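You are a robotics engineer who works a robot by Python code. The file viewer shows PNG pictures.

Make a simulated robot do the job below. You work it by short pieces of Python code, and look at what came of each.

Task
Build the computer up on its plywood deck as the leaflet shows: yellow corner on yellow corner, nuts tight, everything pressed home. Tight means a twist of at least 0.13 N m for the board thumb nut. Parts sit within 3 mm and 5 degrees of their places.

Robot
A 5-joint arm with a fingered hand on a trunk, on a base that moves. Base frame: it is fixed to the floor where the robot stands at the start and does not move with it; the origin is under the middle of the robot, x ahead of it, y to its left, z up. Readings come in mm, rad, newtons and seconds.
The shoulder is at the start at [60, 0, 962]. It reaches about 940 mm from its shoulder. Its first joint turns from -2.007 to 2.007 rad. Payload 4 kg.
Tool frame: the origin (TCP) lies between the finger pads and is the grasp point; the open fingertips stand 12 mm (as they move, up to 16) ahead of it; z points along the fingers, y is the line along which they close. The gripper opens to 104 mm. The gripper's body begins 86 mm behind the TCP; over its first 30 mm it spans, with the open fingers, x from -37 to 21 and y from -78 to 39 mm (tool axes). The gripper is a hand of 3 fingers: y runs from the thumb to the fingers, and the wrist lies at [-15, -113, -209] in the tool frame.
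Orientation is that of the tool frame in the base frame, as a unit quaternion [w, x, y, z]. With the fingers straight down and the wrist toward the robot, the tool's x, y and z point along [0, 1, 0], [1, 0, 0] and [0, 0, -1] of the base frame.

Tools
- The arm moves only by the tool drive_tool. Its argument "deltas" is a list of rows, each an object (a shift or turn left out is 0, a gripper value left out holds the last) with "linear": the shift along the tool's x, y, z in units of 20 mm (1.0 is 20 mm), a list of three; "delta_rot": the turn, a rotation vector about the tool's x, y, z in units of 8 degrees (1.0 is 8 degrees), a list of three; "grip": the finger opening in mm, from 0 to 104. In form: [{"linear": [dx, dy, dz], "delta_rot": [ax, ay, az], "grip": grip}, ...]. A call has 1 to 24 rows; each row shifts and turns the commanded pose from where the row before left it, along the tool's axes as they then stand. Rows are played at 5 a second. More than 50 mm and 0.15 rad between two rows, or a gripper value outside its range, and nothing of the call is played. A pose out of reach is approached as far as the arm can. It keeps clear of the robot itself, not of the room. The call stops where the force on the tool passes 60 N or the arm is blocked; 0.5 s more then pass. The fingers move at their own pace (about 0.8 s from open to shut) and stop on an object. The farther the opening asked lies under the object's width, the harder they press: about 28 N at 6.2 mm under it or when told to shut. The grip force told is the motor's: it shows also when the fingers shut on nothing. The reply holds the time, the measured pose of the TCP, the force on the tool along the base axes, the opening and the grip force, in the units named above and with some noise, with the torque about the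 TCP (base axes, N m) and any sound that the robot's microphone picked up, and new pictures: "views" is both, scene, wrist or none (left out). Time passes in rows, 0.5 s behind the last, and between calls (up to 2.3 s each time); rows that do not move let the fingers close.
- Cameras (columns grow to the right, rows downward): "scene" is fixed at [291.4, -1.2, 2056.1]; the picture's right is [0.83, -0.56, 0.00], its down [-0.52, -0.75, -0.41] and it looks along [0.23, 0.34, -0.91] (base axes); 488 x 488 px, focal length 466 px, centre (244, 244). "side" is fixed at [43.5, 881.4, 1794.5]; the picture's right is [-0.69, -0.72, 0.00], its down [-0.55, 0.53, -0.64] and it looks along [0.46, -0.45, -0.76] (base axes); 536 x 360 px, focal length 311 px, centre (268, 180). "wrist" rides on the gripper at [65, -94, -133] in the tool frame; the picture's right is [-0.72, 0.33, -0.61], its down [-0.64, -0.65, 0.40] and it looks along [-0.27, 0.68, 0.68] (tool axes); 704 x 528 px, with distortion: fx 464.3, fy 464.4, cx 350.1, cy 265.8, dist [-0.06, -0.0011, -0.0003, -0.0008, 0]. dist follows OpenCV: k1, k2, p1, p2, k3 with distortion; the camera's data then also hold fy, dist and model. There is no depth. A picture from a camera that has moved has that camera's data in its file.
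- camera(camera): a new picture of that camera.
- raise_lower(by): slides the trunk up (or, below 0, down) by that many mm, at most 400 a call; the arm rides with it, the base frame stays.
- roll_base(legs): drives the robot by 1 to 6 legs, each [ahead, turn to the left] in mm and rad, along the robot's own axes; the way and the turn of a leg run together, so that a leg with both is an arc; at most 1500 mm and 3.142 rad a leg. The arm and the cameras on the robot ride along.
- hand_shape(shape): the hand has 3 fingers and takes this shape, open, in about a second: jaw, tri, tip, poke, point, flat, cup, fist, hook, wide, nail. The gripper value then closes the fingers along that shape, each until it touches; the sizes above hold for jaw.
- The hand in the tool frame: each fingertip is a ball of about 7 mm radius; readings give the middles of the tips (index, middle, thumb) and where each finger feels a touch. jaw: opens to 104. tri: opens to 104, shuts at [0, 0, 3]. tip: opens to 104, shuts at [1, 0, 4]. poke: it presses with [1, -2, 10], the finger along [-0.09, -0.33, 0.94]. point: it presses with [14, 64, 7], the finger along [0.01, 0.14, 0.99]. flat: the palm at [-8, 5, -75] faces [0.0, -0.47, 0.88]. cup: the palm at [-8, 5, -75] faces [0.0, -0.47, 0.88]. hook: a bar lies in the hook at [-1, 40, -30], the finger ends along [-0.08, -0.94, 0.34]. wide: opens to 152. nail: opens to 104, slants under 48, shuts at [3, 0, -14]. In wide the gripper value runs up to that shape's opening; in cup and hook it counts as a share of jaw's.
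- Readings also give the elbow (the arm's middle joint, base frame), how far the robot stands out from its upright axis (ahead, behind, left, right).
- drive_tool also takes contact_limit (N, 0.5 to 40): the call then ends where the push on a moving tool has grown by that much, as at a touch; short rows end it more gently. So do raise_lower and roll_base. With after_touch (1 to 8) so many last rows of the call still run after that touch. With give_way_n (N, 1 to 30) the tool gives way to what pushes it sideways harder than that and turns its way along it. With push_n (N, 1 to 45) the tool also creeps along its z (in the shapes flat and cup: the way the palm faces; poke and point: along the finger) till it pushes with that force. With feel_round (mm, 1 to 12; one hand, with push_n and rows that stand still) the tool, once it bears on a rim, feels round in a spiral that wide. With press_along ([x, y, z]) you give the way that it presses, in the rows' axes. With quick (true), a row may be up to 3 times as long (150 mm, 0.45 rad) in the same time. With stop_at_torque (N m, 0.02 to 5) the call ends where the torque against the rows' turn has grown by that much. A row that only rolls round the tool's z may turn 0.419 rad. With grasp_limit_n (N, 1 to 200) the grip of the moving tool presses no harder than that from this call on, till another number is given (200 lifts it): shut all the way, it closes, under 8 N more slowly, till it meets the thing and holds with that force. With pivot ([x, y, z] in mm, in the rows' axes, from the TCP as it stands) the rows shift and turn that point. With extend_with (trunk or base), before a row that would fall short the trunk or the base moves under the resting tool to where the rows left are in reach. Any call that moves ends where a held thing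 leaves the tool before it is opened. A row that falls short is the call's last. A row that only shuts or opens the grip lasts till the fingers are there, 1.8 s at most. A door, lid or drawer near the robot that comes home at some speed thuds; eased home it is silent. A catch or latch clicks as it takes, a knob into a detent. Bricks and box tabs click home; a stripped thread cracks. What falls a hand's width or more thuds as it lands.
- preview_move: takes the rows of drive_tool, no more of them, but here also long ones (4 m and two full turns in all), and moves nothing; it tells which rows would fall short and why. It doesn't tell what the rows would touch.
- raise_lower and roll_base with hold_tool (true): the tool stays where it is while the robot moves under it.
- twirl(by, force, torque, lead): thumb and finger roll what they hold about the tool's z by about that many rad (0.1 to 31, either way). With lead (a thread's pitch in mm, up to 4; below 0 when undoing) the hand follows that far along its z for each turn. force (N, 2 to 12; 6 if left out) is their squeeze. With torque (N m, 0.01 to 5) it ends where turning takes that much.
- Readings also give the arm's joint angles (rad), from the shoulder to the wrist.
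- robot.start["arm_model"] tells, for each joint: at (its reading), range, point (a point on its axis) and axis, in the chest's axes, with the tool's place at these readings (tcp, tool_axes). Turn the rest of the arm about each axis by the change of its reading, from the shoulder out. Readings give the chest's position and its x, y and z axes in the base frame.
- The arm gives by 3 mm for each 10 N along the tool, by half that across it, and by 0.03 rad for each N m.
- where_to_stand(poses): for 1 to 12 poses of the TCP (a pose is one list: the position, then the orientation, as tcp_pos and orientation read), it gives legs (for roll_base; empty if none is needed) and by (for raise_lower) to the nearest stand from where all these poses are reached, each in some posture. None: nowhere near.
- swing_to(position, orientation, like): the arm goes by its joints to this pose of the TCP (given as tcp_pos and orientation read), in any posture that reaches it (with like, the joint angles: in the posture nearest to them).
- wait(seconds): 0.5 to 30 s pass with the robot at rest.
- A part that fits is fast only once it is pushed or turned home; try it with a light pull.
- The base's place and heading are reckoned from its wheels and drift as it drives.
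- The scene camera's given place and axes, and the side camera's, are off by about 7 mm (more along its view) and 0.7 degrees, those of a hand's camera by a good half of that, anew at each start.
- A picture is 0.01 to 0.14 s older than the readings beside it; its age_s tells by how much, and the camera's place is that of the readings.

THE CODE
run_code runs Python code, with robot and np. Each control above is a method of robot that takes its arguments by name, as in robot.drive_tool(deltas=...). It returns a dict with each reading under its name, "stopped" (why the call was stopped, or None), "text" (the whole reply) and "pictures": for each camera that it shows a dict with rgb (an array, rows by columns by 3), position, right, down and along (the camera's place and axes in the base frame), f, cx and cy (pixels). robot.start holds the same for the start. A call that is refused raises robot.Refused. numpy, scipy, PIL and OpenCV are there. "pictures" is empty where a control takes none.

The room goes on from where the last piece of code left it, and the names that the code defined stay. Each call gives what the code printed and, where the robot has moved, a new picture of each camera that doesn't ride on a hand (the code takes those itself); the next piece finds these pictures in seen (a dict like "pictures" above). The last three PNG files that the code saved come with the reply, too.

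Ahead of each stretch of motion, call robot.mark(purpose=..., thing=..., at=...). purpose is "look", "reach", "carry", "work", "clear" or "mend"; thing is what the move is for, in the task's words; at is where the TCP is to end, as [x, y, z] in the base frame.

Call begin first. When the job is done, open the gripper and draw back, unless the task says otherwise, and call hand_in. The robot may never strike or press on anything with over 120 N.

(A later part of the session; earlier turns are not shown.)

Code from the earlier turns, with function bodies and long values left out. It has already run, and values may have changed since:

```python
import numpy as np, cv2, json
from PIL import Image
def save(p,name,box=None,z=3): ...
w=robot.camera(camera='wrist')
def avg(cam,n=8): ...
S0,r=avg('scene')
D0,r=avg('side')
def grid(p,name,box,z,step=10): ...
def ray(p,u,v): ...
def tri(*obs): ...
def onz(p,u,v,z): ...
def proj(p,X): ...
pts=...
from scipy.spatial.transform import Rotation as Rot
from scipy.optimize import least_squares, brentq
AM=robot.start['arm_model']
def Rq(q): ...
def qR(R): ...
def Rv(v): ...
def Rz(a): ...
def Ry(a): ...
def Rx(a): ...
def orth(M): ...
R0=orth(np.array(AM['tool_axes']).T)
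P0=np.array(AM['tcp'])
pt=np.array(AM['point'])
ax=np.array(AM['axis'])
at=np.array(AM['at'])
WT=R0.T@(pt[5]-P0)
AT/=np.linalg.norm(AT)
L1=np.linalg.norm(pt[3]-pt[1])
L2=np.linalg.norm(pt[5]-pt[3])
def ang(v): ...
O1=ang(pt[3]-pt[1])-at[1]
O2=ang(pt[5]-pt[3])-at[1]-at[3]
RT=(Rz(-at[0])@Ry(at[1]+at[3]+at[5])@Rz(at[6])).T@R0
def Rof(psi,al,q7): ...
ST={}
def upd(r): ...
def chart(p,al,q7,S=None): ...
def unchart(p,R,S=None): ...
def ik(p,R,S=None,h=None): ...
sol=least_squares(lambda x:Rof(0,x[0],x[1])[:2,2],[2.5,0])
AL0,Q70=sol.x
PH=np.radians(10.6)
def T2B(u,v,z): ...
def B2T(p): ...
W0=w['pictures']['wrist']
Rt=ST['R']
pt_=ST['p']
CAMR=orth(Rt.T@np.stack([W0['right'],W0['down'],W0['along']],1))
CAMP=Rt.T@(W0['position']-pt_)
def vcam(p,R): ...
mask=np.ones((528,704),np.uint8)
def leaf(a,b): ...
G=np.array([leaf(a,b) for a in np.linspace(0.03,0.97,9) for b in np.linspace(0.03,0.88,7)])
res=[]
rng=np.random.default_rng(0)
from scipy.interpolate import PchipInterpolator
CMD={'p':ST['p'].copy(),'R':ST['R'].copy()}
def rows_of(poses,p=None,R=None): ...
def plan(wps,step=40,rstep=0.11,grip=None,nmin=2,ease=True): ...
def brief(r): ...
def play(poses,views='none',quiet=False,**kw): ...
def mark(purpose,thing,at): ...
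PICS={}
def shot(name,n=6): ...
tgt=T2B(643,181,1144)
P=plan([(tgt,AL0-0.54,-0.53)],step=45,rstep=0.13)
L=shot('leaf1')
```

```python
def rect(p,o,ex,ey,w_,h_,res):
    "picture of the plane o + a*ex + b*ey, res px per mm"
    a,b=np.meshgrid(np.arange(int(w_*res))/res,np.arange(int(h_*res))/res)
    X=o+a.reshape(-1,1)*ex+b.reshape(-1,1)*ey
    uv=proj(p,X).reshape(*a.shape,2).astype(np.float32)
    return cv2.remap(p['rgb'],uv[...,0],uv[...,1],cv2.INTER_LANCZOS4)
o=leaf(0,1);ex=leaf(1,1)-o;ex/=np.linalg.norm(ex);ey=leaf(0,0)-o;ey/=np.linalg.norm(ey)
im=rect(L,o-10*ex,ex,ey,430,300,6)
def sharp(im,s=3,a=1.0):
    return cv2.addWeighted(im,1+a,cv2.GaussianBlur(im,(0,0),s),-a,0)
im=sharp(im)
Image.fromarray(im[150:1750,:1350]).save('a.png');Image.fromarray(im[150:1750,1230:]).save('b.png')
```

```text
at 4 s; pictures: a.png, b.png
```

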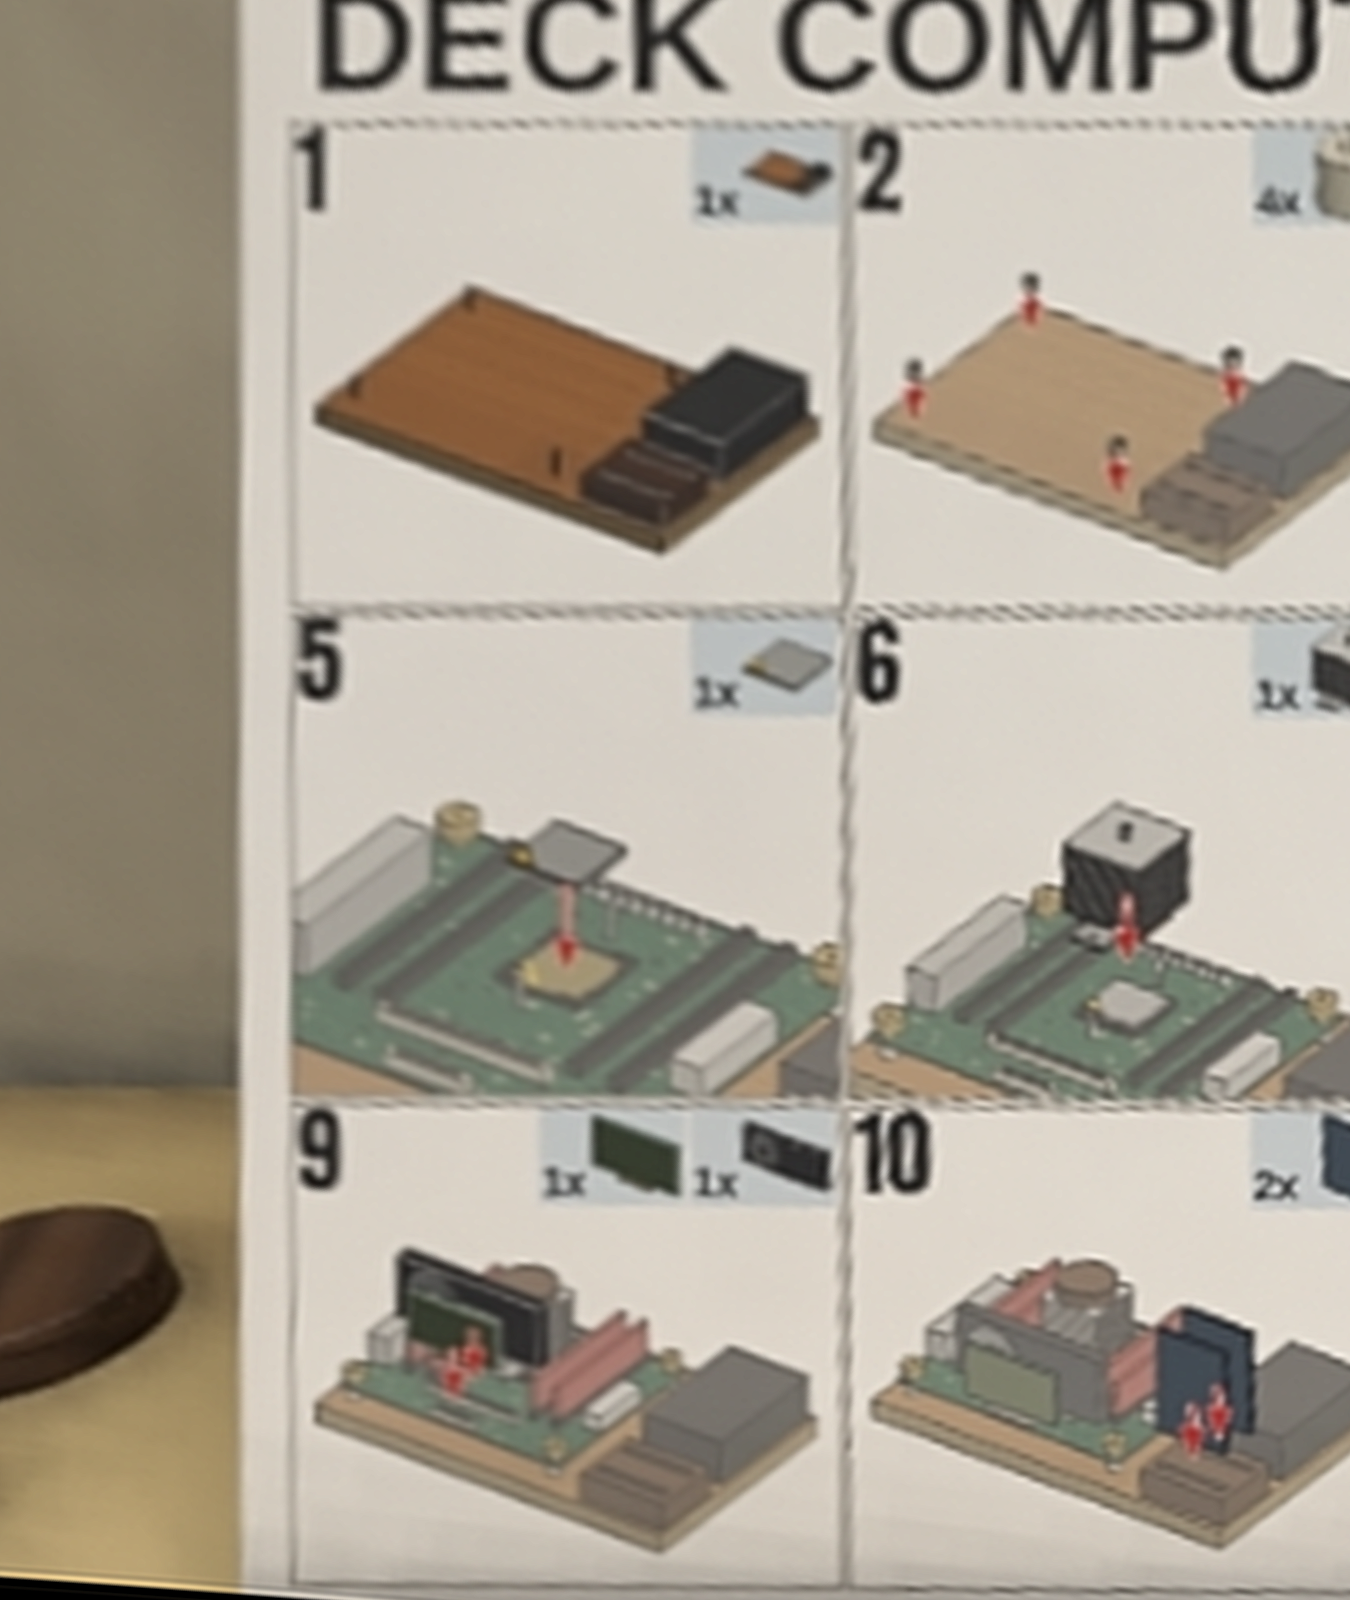

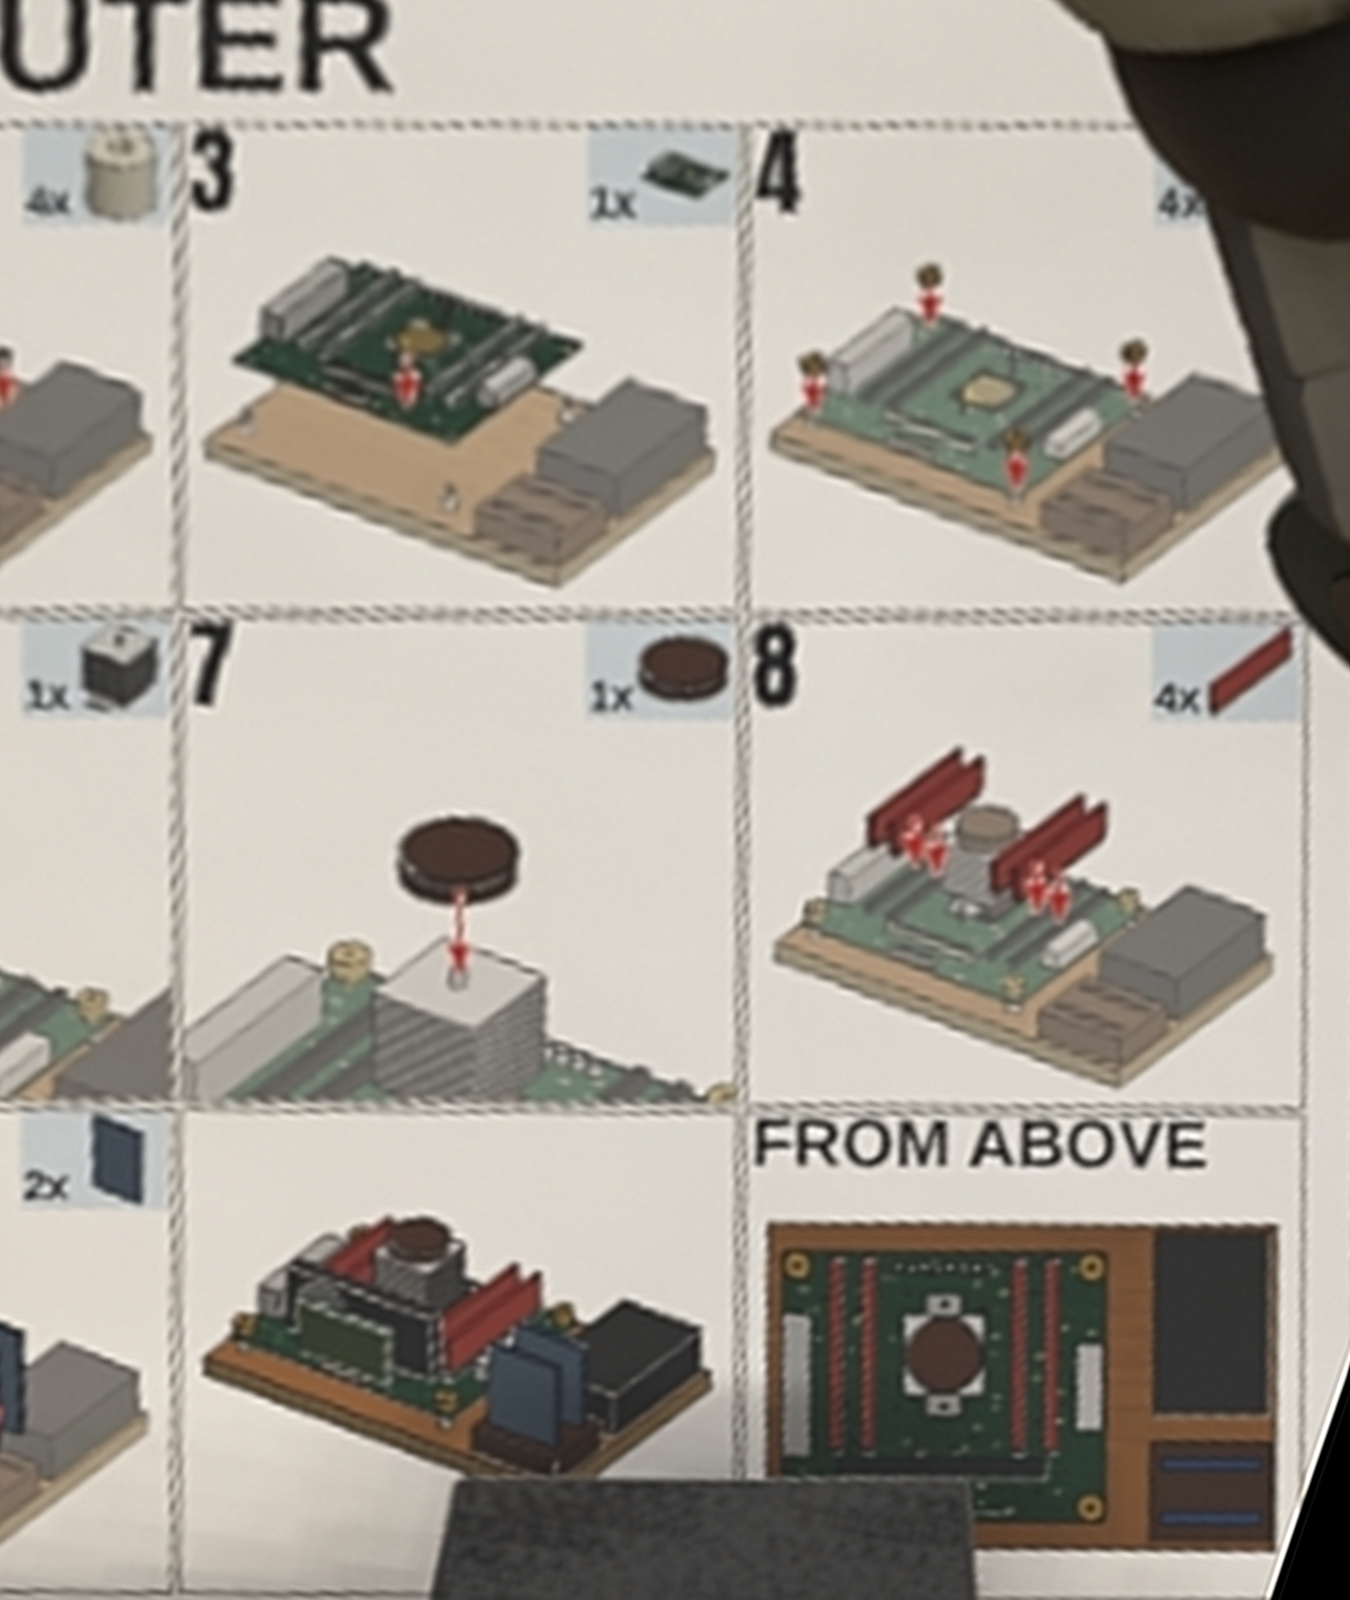

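```python
tgt=T2B(722,124,1000)
mark('reach','spacer',T2B(728,124,900))
r=upd(robot.hand_shape(shape='tri'));brief(r);print(r['fingertips'])
L2_=shot('leaf2')
P=plan([(tgt,AL0,0)],step=40,rstep=0.12,grip=36)
r=play(P);print(r['fingertips'])
A=shot('sp3a');save(A,'a.png',None,2)
```

```text
time_s=4.5 | stopped=None | force=[-0.2, -0.1, -0.3] | moment=[-0.02, 0.04, 0.02] | finger_gap=102.0 | grip_force=0.1 | tcpT [ 641.3  180.2 1144.6]
[[7.8, 57.5, 2.9], [-10.1, 58.9, 4.4], [0.1, -58.5, 2.6]]
time_s=6.8 | stopped=None | force=[0.2, 0.2, -0.9] | moment=[-0.01, -0.01, -0.01] | finger_gap=36.5 | grip_force=0.1 | tcpT [721.5 124.8 999.8]
   off cmd [-0.7  0.7 -0.2] [0.001, 0.004, -0.003]
[[8.9, 23.4, 3.9], [-9.1, 25.0, 3.8], [0.1, -24.8, 3.1]]
at 7 s; pictures: scene, side, a.png
```

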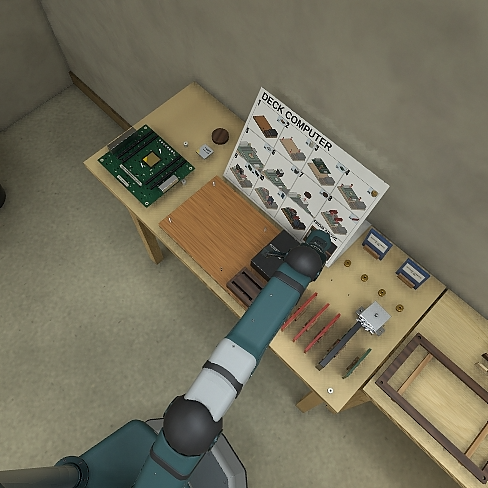

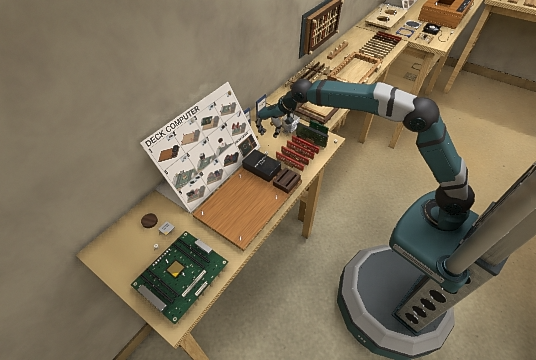

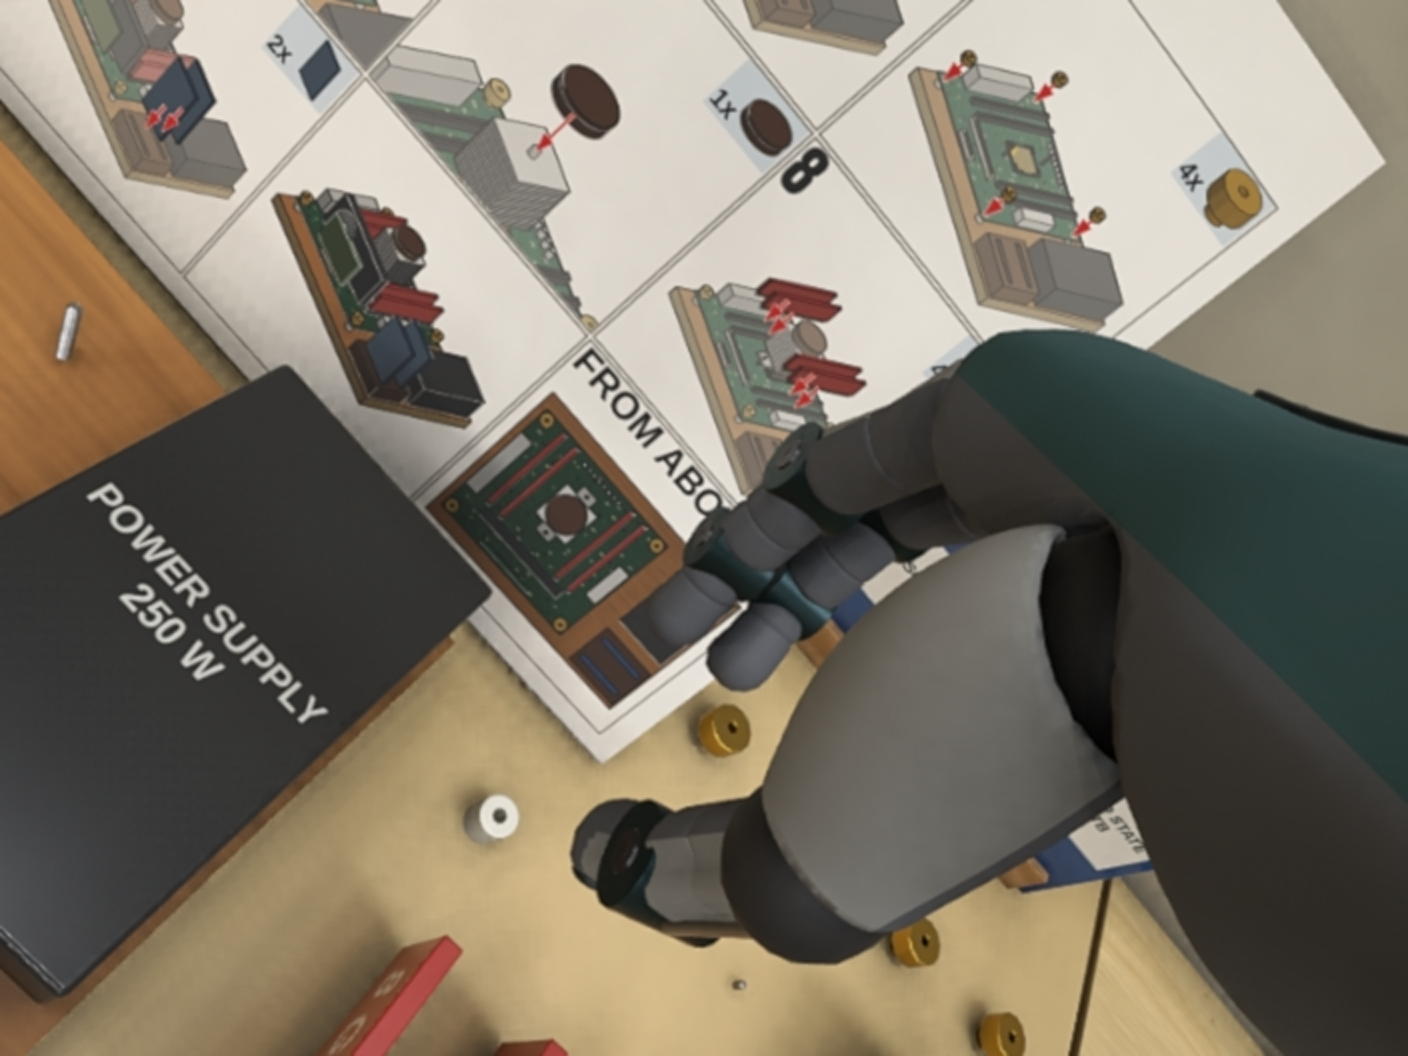

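```python
import pickle
for k in ['leaf1','leaf2','sp3a']:
    p=PICS[k];print(k,p['tR'].T@(p['position']-p['tp']),np.round(p['tR'].T@np.stack([p['right'],p['down'],p['along']],1),3).tolist())
def overlay(p,box,z,circles=(),points=(),lines=(),name='a.png',step=10,gamma=1.0):
    x0,y0,x1,y1=box
    x0=max(0,x0);y0=max(0,y0)
    src=p['rgb'][y0:y1,x0:x1]
    if gamma!=1: src=(255*(src/255.)**gamma).astype(np.uint8)
    im=cv2.resize(src,None,fx=z,fy=z,interpolation=cv2.INTER_CUBIC).copy()
    T=lambda uv:(np.array(uv)-[x0,y0]+0.5)*z-0.5
    for uv,rr in circles: cv2.circle(im,tuple(int(round(t*16)) for t in T(uv)),int(rr*z*16),(0,255,0),1,cv2.LINE_AA,4)
    for uv in points: cv2.drawMarker(im,tuple(int(round(t)) for t in T(uv)),(255,0,255),cv2.MARKER_CROSS,9,1)
    for l in lines: cv2.polylines(im,[np.round(T(l)*16).astype(np.int32)],False,(0,255,255),1,cv2.LINE_AA,4)
    for x in range((x0//step+1)*step,x1,step):
        X=int((x-x0+0.5)*z); cv2.line(im,(X,0),(X,8),(255,255,0),1)
        if x%(2*step)==0: cv2.putText(im,str(x),(X-12,20),0,0.4,(255,255,0),1)
    for y in range((y0//step+1)*step,y1,step):
        Y=int((y-y0+0.5)*z); cv2.line(im,(0,Y),(8,Y),(255,255,0),1)
        if y%(2*step)==0: cv2.putText(im,str(y),(10,Y+4),0,0.4,(255,255,0),1)
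    if name: Image.fromarray(im).save(name)
    return im
def ball(p,c,rad):
    d=c-p['position'];D=np.linalg.norm(d);d/=D;e1=np.cross(d,[0,0,1.]);e1/=np.linalg.norm(e1);e2=np.cross(d,e1);t=np.linspace(0,2*np.pi,40)
    return proj(p,c+rad*(np.outer(np.cos(t),e1)+np.outer(np.sin(t),e2)))
for k,nm,box in [('sp3a','a.png',(230,250,450,480)),('leaf1','b.png',(230,200,480,528))]:
    p=PICS[k];overlay(p,box,4,lines=[ball(p,p['tp']+p['tR']@np.array(t),7) for t in p['tips']],name=nm,gamma=0.7)
X,e=tri((A,249.3,407.8),(S0,312.7,272.7));print(B2T(X),e)
X,e=tri((A,249.3,407.8),(D0,265.7,152.5));print(B2T(X),e)
```

```text
leaf1 [  67.   -93.1 -132.2] [[-0.718, -0.642, -0.269], [0.328, -0.653, 0.683], [-0.614, 0.401, 0.679]]
leaf2 [  67.1  -93.1 -132.1] [[-0.717, -0.643, -0.269], [0.329, -0.653, 0.683], [-0.614, 0.401, 0.679]]
sp3a [  63.7  -95.7 -132.6] [[-0.719, -0.642, -0.268], [0.328, -0.653, 0.683], [-0.613, 0.403, 0.68]]
[713.6 119.6 926.4] [2.4809472573718123, 2.4809472573716342]
[748.2 106.1 868.9] [3.8827016312406415, 3.882701631240727]
at 7 s; pictures: a.png, b.png
```

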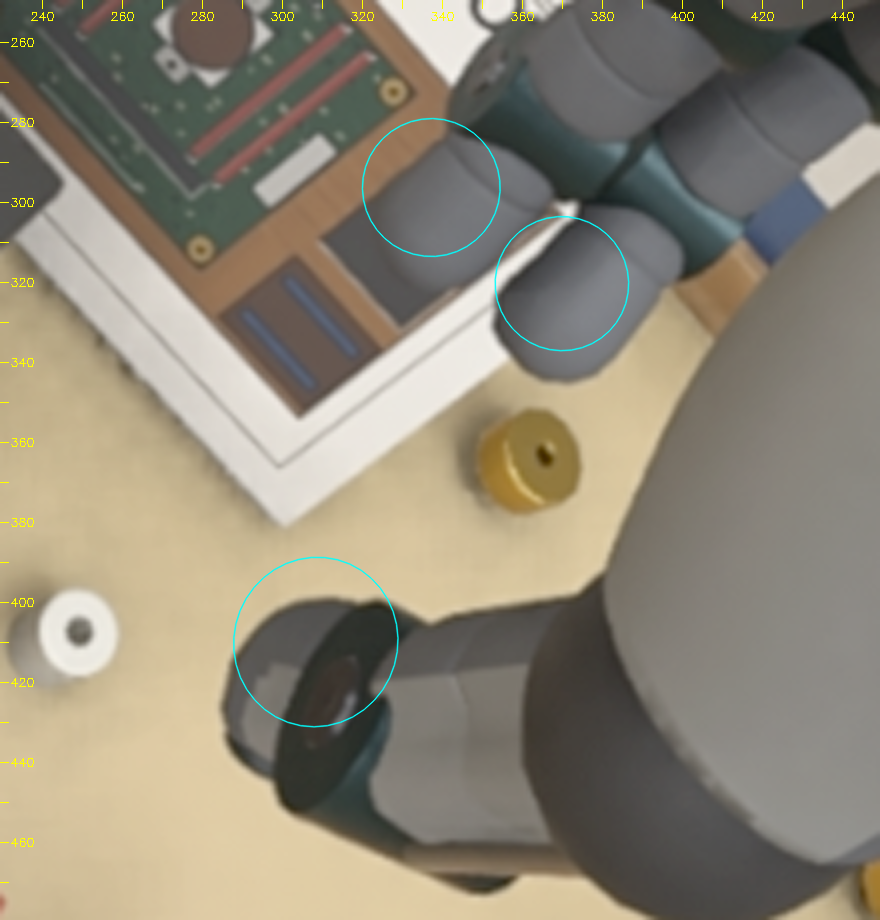

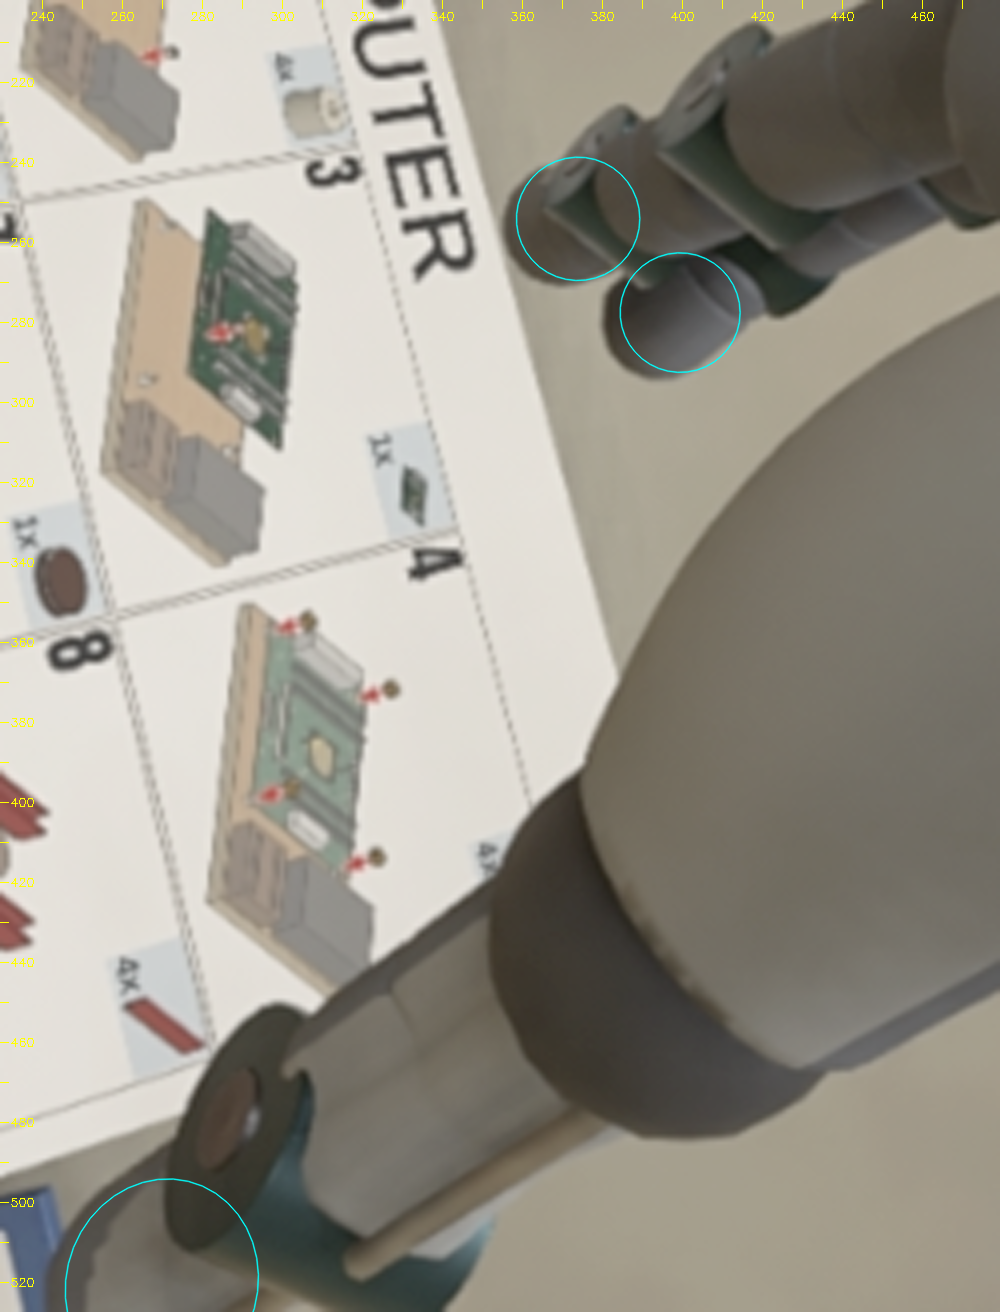

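```python
W0['tp']=np.array(robot.start['tcp_pos']);W0['tR']=Rq(robot.start['orientation'])
V=[W0]+[PICS[k] for k in ['leaf1','leaf2','sp3a']]
M=np.vstack([np.hstack([p['tR'],np.eye(3)]) for p in V]);b=np.hstack([p['position']-p['tp'] for p in V])
x,*_=np.linalg.lstsq(M,b,rcond=None);print(np.round(x,2).tolist(),np.round(M@x-b,2).tolist())
for p in V:
    Mc=orth(np.stack([p['right'],p['down'],p['along']],1))
    print(np.round(Rot.from_matrix(CAMR.T@p['tR'].T@Mc).as_rotvec(),4).tolist())
print(ST['r'].keys())
print(A['position'],A['tp'],A['cp'])
```

```text
[64.93, -92.95, -132.1, -1.55, 0.2, -0.49] [-0.19, -0.22, -0.14, -0.2, -1.06, 0.51, -0.18, -1.08, 0.62, 0.58, 2.36, -0.99]
[0.0, -0.0, -0.0]
[-0.0013, -0.0018, -0.0012]
[-0.0013, -0.0018, -0.0018]
[-0.0, -0.0031, -0.0001]
dict_keys(['stopped', 'text', 'time_s', 'tcp_pos', 'orientation', 'force', 'moment', 'finger_gap', 'grip_force', 'shape', 'fingertips', 'joint angles', 'elbow', "joints allow a turn about the tool's z of", 'trunk travel left (down, up)', 'robot x, y, heading', 'stands out', 'chest position', 'chest axes', 'pictures'])
[ 574.8  281.2 1132.9] [686.2 255.4 999.8] [ 686.9  254.7 1000. ]
at 7 s; pictures: none, as the robot has not moved
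```

```python
for k in ['leaf1','leaf2']: print(PICS[k]['position'],PICS[k]['tp'])
print(ST['r']["joints allow a turn about the tool's z of"])
def plane_match(pa,pb,o,ex,ey,w_,h_,res=2,win=31,maxn=300,maskf=None):
    "matches on a plane: returns pixel pairs"
    ia=cv2.cvtColor(rect(pa,o,ex,ey,w_,h_,res),cv2.COLOR_RGB2GRAY);ib=cv2.cvtColor(rect(pb,o,ex,ey,w_,h_,res),cv2.COLOR_RGB2GRAY)
    sift=cv2.SIFT_create(contrastThreshold=0.02);ka,da=sift.detectAndCompute(ia,None);kb,db=sift.detectAndCompute(ib,None)
    m=[a for a,b in cv2.BFMatcher().knnMatch(da,db,k=2) if a.distance<0.8*b.distance]
    xa=np.float32([ka[t.queryIdx].pt for t in m]);xb=np.float32([kb[t.trainIdx].pt for t in m])
    H,inl=cv2.findHomography(xa,xb,cv2.RANSAC,1.5);inl=inl.ravel()>0
    f=lambda p,x:proj(p,o+x[:,:1]/res*ex+x[:,1:]/res*ey)
    return f(pa,xa[inl]),f(pb,xb[inl])
ua,ub=plane_match(PICS['leaf1'],A,o-20*ex,ex,ey,470,320)
print(len(ua))
Xs=[tri((PICS['leaf1'],*a),(A,*b)) for a,b in zip(ua,ub)]
XX=np.array([B2T(x[0]) for x in Xs]);print(np.mean([x[1][0] for x in Xs]))
c=XX.mean(0);n=np.linalg.svd(XX-c)[2][2];print(c,np.round(n,3).tolist(),np.std((XX-c)@n))
oo,d=ray(A,300.8,381);oo=B2T(oo);d=B2T(d);print('corner',oo+d*((c-oo)@n)/(d@n))
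for nm,a,b in [('stud',(4,285.5),(36,154)),('psuBL',(63,339.5),(143.5,182.5)),('psuBR',(82,451),(245.5,295))]:
    X,e=tri((PICS['leaf1'],*a),(A,*b));print(nm,B2T(X),np.round(e,1))
for z in (890,900,910): print(B2T(onz(A,249.3,407.8,z)),B2T(onz(S0,312.7,272.7,z)))
```

```text
[ 427.9  268.9 1178. ] [ 597.7  294.8 1144.5]
[ 427.4  269.1 1178. ] [ 597.2  295.1 1144.6]
[0.0, 0.0]
388
1.3374097715409603
[827.1 205.6 954.6] [0.042, -0.566, -0.824] 41.738453591422434
corner [ 700.6  130.  1000.1]
stud [736.9 283.1 906.7] [1.1 1.1]
psuBL [758.4 238.2 928.3] [1.6 1.6]
psuBR [755.  160.8 931.5] [0.5 0.5]
[733.8 111.  890. ] [724.7 124.5 890. ]
[729.  113.5 900. ] [720.9 122.9 900. ]
[724.1 115.9 910. ] [717.2 121.4 910. ]
at 7 s; pictures: none, as the robot has not moved
```

```python
def plane_match(pa,pb,o,ex,ey,w_,h_,res=2):
    ia=cv2.cvtColor(rect(pa,o,ex,ey,w_,h_,res),cv2.COLOR_RGB2GRAY);ib=cv2.cvtColor(rect(pb,o,ex,ey,w_,h_,res),cv2.COLOR_RGB2GRAY)
    sift=cv2.SIFT_create(contrastThreshold=0.02);ka,da=sift.detectAndCompute(ia,None);kb,db=sift.detectAndCompute(ib,None)
    m=[a for a,b in cv2.BFMatcher().knnMatch(da,db,k=2) if a.distance<0.8*b.distance]
    xa=np.float32([ka[t.queryIdx].pt for t in m]);xb=np.float32([kb[t.trainIdx].pt for t in m])
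    f=lambda p,x:proj(p,o+x[:,:1]/res*ex+x[:,1:]/res*ey)
    k=(np.linalg.norm(f(pa,xa)-f(pb,xb),axis=1)>5)&(np.linalg.norm(xa-xb,axis=1)<50*res);xa,xb=xa[k],xb[k]
    H,inl=cv2.findHomography(xa,xb,cv2.RANSAC,1.0);inl=inl.ravel()>0
    return f(pa,xa[inl]),f(pb,xb[inl])
ua,ub=plane_match(PICS['leaf1'],A,o-20*ex,ex,ey,470,320)
print(len(ua))
Xs=[tri((PICS['leaf1'],*a),(A,*b)) for a,b in zip(ua,ub)]
XX=np.array([B2T(x[0]) for x in Xs]);print(np.mean([x[1][0] for x in Xs]))
c=XX.mean(0);n=np.linalg.svd(XX-c)[2][2];print(c,np.round(n,3).tolist(),np.std((XX-c)@n))
oo,d=ray(A,300.8,381);oo=B2T(oo);d=B2T(d);print('corner',oo+d*((c-oo)@n)/(d@n))
```

```text
371
1.3294646590089119
[826.4 206.  953.5] [0.02, -0.55, -0.835] 41.45793357816659
corner [ 700.4  130.1 1000.4]
at 7 s; pictures: none, as the robot has not moved
```

```python
print(np.percentile(XX,[0,5,25,50,75,95,100],axis=0))
im=np.hstack([PICS['leaf1']['rgb'],A['rgb']]).copy()
for a,b in zip(ua,ub):
    cv2.circle(im,(int(a[0]),int(a[1])),2,(0,255,0),-1);cv2.circle(im,(int(b[0])+704,int(b[1])),2,(0,255,0),-1)
Image.fromarray(im).save('a.png')
```

```text
[[ 160.3  106.5  876.8]
 [ 792.5  139.9  900.5]
 [ 805.7  156.5  915. ]
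 [ 816.4  185.8  947.7]
 [ 833.3  246.4  986.4]
 [ 930.3  331.8 1046.1]
 [1271.   357.9 1270. ]]
at 7 s; pictures: a.png
```

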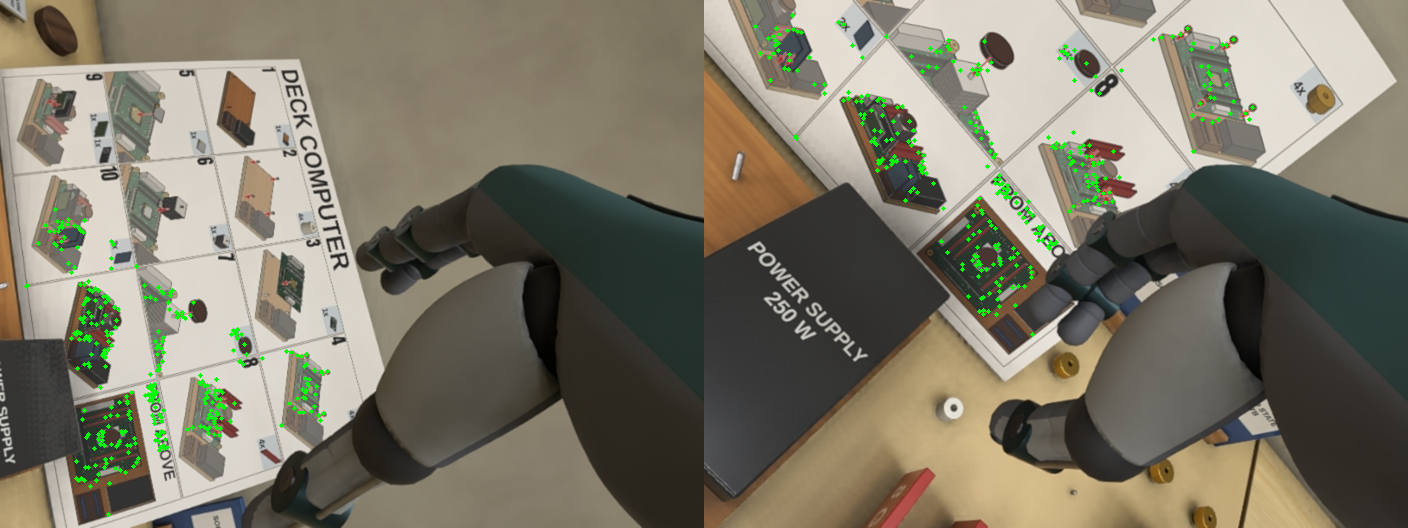

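```python
print(B2T(onz(A,226.5,471.5,910)))
P=plan([(T2B(731,113,940),AL0,0)],step=30,grip=30)
r=play(P);print(r['fingertips'])
B=shot('sp3b');overlay(B,(0,0,704,528),2,step=20)
print(B['tR'].T@(B['position']-B['tp']))
```

```text
[693.5 105.  910. ]
time_s=8.1 | stopped=None | force=[0.5, -0.1, 0.0] | moment=[-0.02, 0.0, 0.02] | finger_gap=28.1 | grip_force=0.1 | tcpT [732.9 112.5 942. ]
   off cmd [ 2.  -0.1  2. ] [-0.0, -0.0, -0.001]
[[8.3, 21.5, 4.3], [-8.3, 21.7, 5.0], [0.3, -23.3, 3.1]]
[  65.3  -95.9 -129.5]
at 8 s; pictures: scene, side, a.png
```

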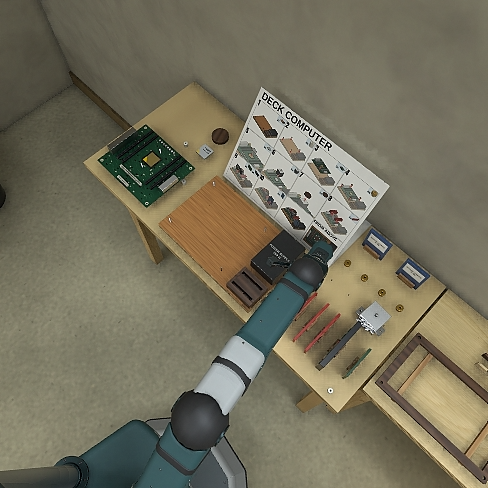

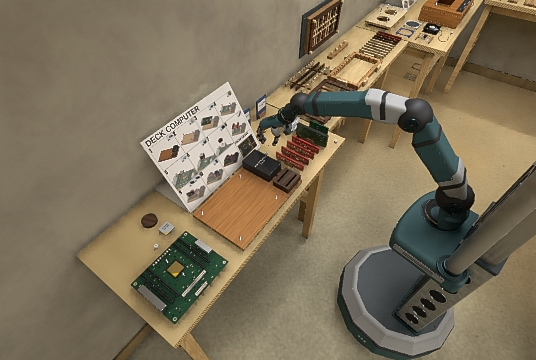

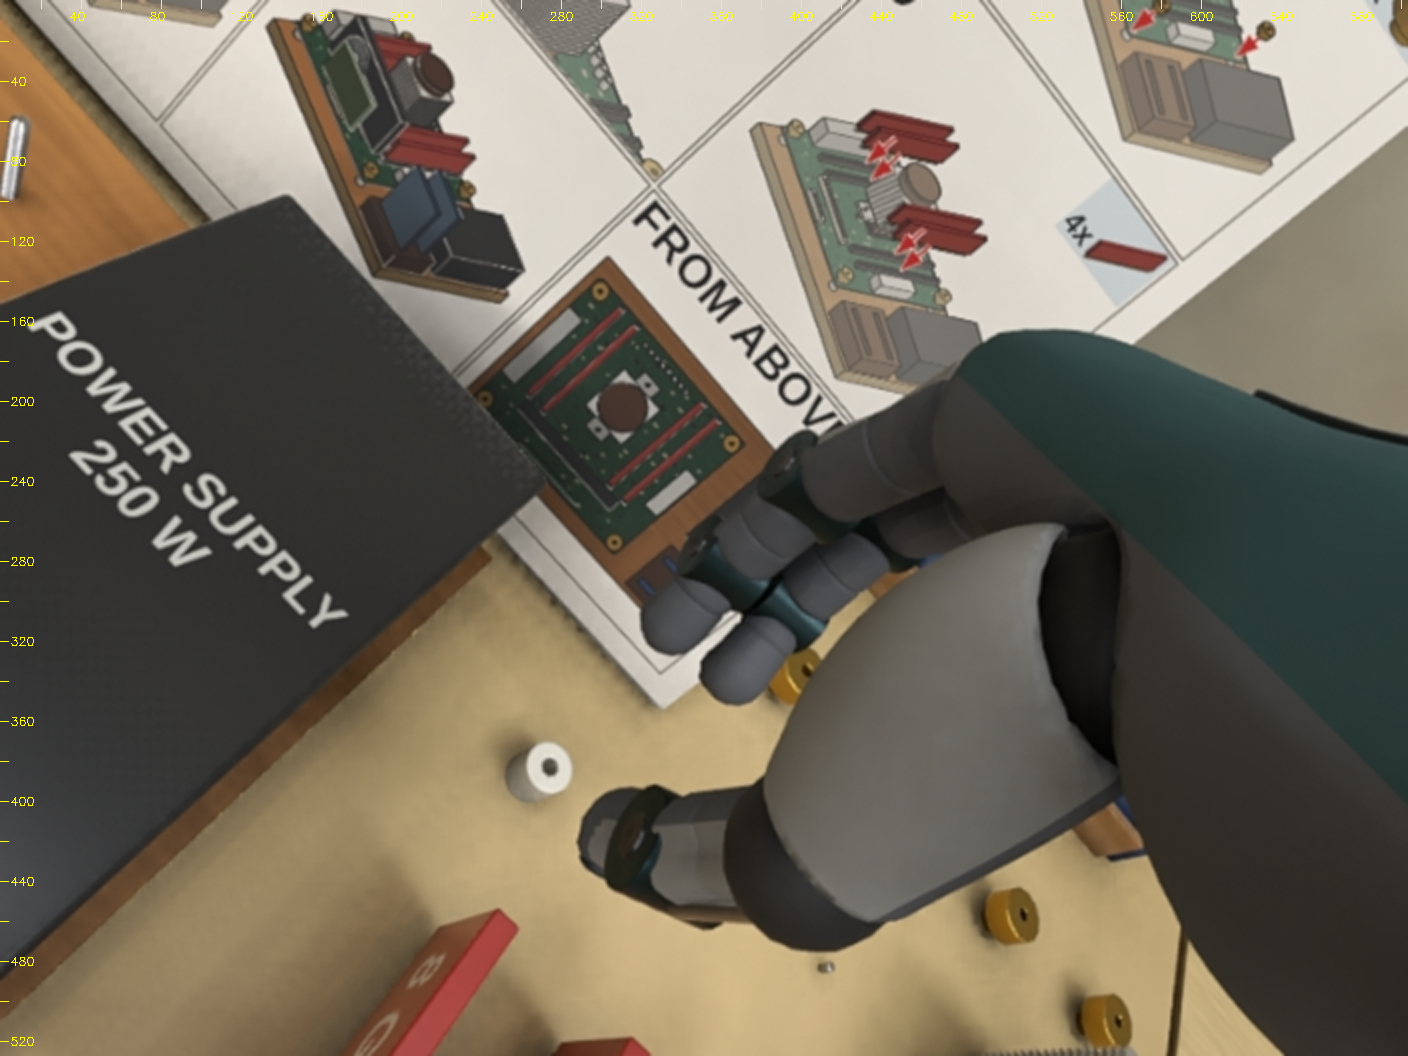

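```python
def camM(p): return orth(np.stack([p['right'],p['down'],p['along']],1))
for k,p in PICS.items():
    print(k,'vs cmd',p['cR'].T@(p['position']-p['cp']),np.round(Rot.from_matrix(CAMR.T@p['cR'].T@camM(p)).as_rotvec(),4).tolist(),'vs read',p['tR'].T@(p['position']-p['tp']),np.round(Rot.from_matrix(CAMR.T@p['tR'].T@camM(p)).as_rotvec(),4).tolist())
def fk(q,c,h):
    R=np.eye(3);t=np.zeros(3)
    for i in (0,1,3,5,6):
        Ri=Rv(ax[i]/np.linalg.norm(ax[i])*(q[i]-at[i]));t=t+R@(pt[i]-Ri@pt[i]);R=R@Ri
    return c+Rz(h)@(R@P0+t),Rz(h)@R@R0
print(fk(ST['q'],ST['c'],ST['h'])[0],ST['p'],CMD['p'],ST['c'],ST['r']['robot x, y, heading'])
overlay(A,(200,370,300,450),8,name='a.png');overlay(B,(225,345,325,425),8,name='b.png')
X,e=tri((A,249.3,407.5),(B,274.5,383.3));print(B2T(X),e)
X,e=tri((A,300.8,381),(B,331.5,354));print('leaf corner',B2T(X),e)
X,e=tri((A,369,492),(B,412.5,483));print('pin',B2T(X),e)
X,e=tri((A,223.5,468.3),(B,249.5,454.3));print('ram',B2T(X),e)
X,e=tri((A,230.5,474.5),(B,259,464));print('ram',B2T(X),e)
```

```text
leaf1 vs cmd [  66.3  -94.6 -133.2] [-0.0001, -0.0031, -0.0041] vs read [  67.   -93.1 -132.2] [-0.0013, -0.0018, -0.0012]
leaf2 vs cmd [  66.7  -94.7 -133.5] [0.0004, -0.0028, -0.0022] vs read [  67.1  -93.1 -132.1] [-0.0013, -0.0018, -0.0018]
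sp3a vs cmd [  64.6  -95.4 -132.9] [-0.004, -0.0058, 0.0024] vs read [  63.7  -95.7 -132.6] [-0.0, -0.0031, -0.0001]
sp3b vs cmd [  64.6  -94.  -131.5] [-0.0013, -0.0028, 0.0009] vs read [  65.3  -95.9 -129.5] [-0.0008, -0.0031, 0.0003]
[697.9 245.2 941.7] [699.7 245.4 942. ] [697.7 245.5 940. ] [ -0.8   0.3 961.8] [4.0, -3.3, -0.001]
[745.6 106.  866. ] [0.7827259937466364, 0.7827259937466552]
leaf corner [790.6  87.1 857.7] [0.751499396786525, 0.7514993967865262]
pin [774.9  -8.9 846.9] [0.9210408776253993, 0.9210408776252612]
ram [702.1 101.5 886.8] [1.0866707667978623, 1.086670766797795]
ram [703.2  95.1 884. ] [0.6726409733886878, 0.6726409733885779]
at 8 s; pictures: a.png, b.png
```

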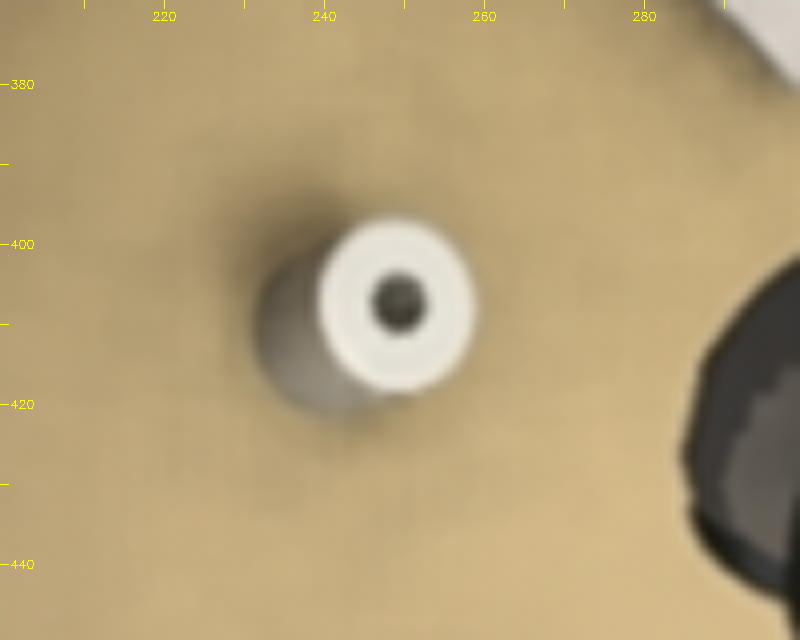

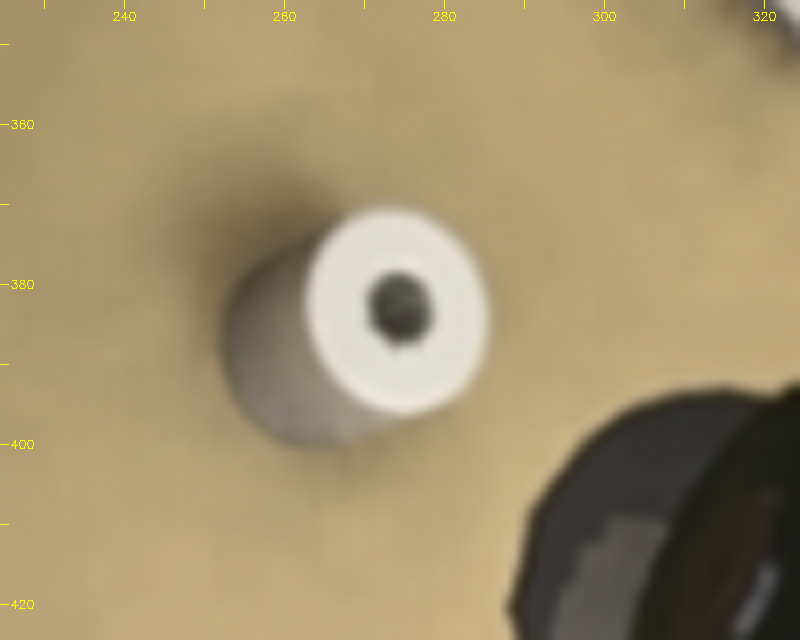

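```python
for i in range(3):
    r=upd(robot.wait(seconds=0.5));p=shot('t%d'%i,2)
    print(r['time_s'],r['tcp_pos'],r['orientation'],p['position'],p['tR'].T@(p['position']-p['tp']),np.round(Rot.from_matrix(CAMR.T@p['cR'].T@camM(p)).as_rotvec(),4).tolist(),r['joint angles'],r['fingertips'],r['finger_gap'],r['chest position'],r['force'])
print(B['position'],B['tp'])
def shift(a,b,box):
    x0,y0,x1,y1=box;g=lambda p:cv2.cvtColor(p['rgb'],cv2.COLOR_RGB2GRAY)[y0:y1,x0:x1].astype(np.float32)
    Wm=np.eye(2,3,dtype=np.float32);cv2.findTransformECC(g(a),g(b),Wm,cv2.MOTION_TRANSLATION,(3,100,1e-6),None,3);return np.round(Wm[:,2].astype(float),2).tolist()
print(shift(PICS['leaf1'],PICS['leaf2'],(20,80,330,380)))
for i in range(3): print(shift(B,PICS['t%d'%i],(100,20,330,300)))
```

```text
8.6 [699.4, 245.6, 941.9] [0.0, 0.576, 0.818, 0.0] [ 587.1  274.7 1071.5] [  65.2  -95.9 -129.6] [-0.001, -0.0028, 0.0008] [-0.344, 0.595, 0.0, 1.283, 0.0, 0.62, 0.0] [[8.3, 21.5, 4.3], [-8.3, 21.7, 5.0], [0.3, -23.3, 3.1]] 28.2 [-0.7, 0.3, 961.8] [0.6, 0.1, 0.2]
9.1 [699.4, 245.6, 942.0] [0.0, 0.576, 0.818, 0.0] [ 587.1  274.8 1071.5] [  65.3  -95.9 -129.5] [-0.0009, -0.0028, 0.0008] [-0.344, 0.595, 0.0, 1.283, 0.0, 0.62, 0.0] [[8.3, 21.5, 4.3], [-8.3, 21.7, 5.0], [0.3, -23.3, 3.1]] 28.2 [-0.8, 0.3, 961.8] [-0.3, 0.5, 0.5]
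9.6 [699.4, 245.6, 942.0] [0.0, 0.576, 0.818, 0.0] [ 587.1  274.7 1071.5] [  65.2  -95.9 -129.5] [-0.001, -0.0028, 0.0008] [-0.344, 0.595, 0.0, 1.283, 0.0, 0.62, 0.0] [[8.3, 21.5, 4.3], [-8.3, 21.7, 5.0], [0.3, -23.3, 3.1]] 28.2 [-0.8, 0.3, 961.8] [-0.2, 0.7, -0.3]
[ 587.4  274.6 1071.5] [699.7 245.4 942. ]
[-0.07, 1.07]
[0.52, 0.04]
[0.48, 0.19]
[0.47, 0.15]
at 10 s; pictures: scene, side
```

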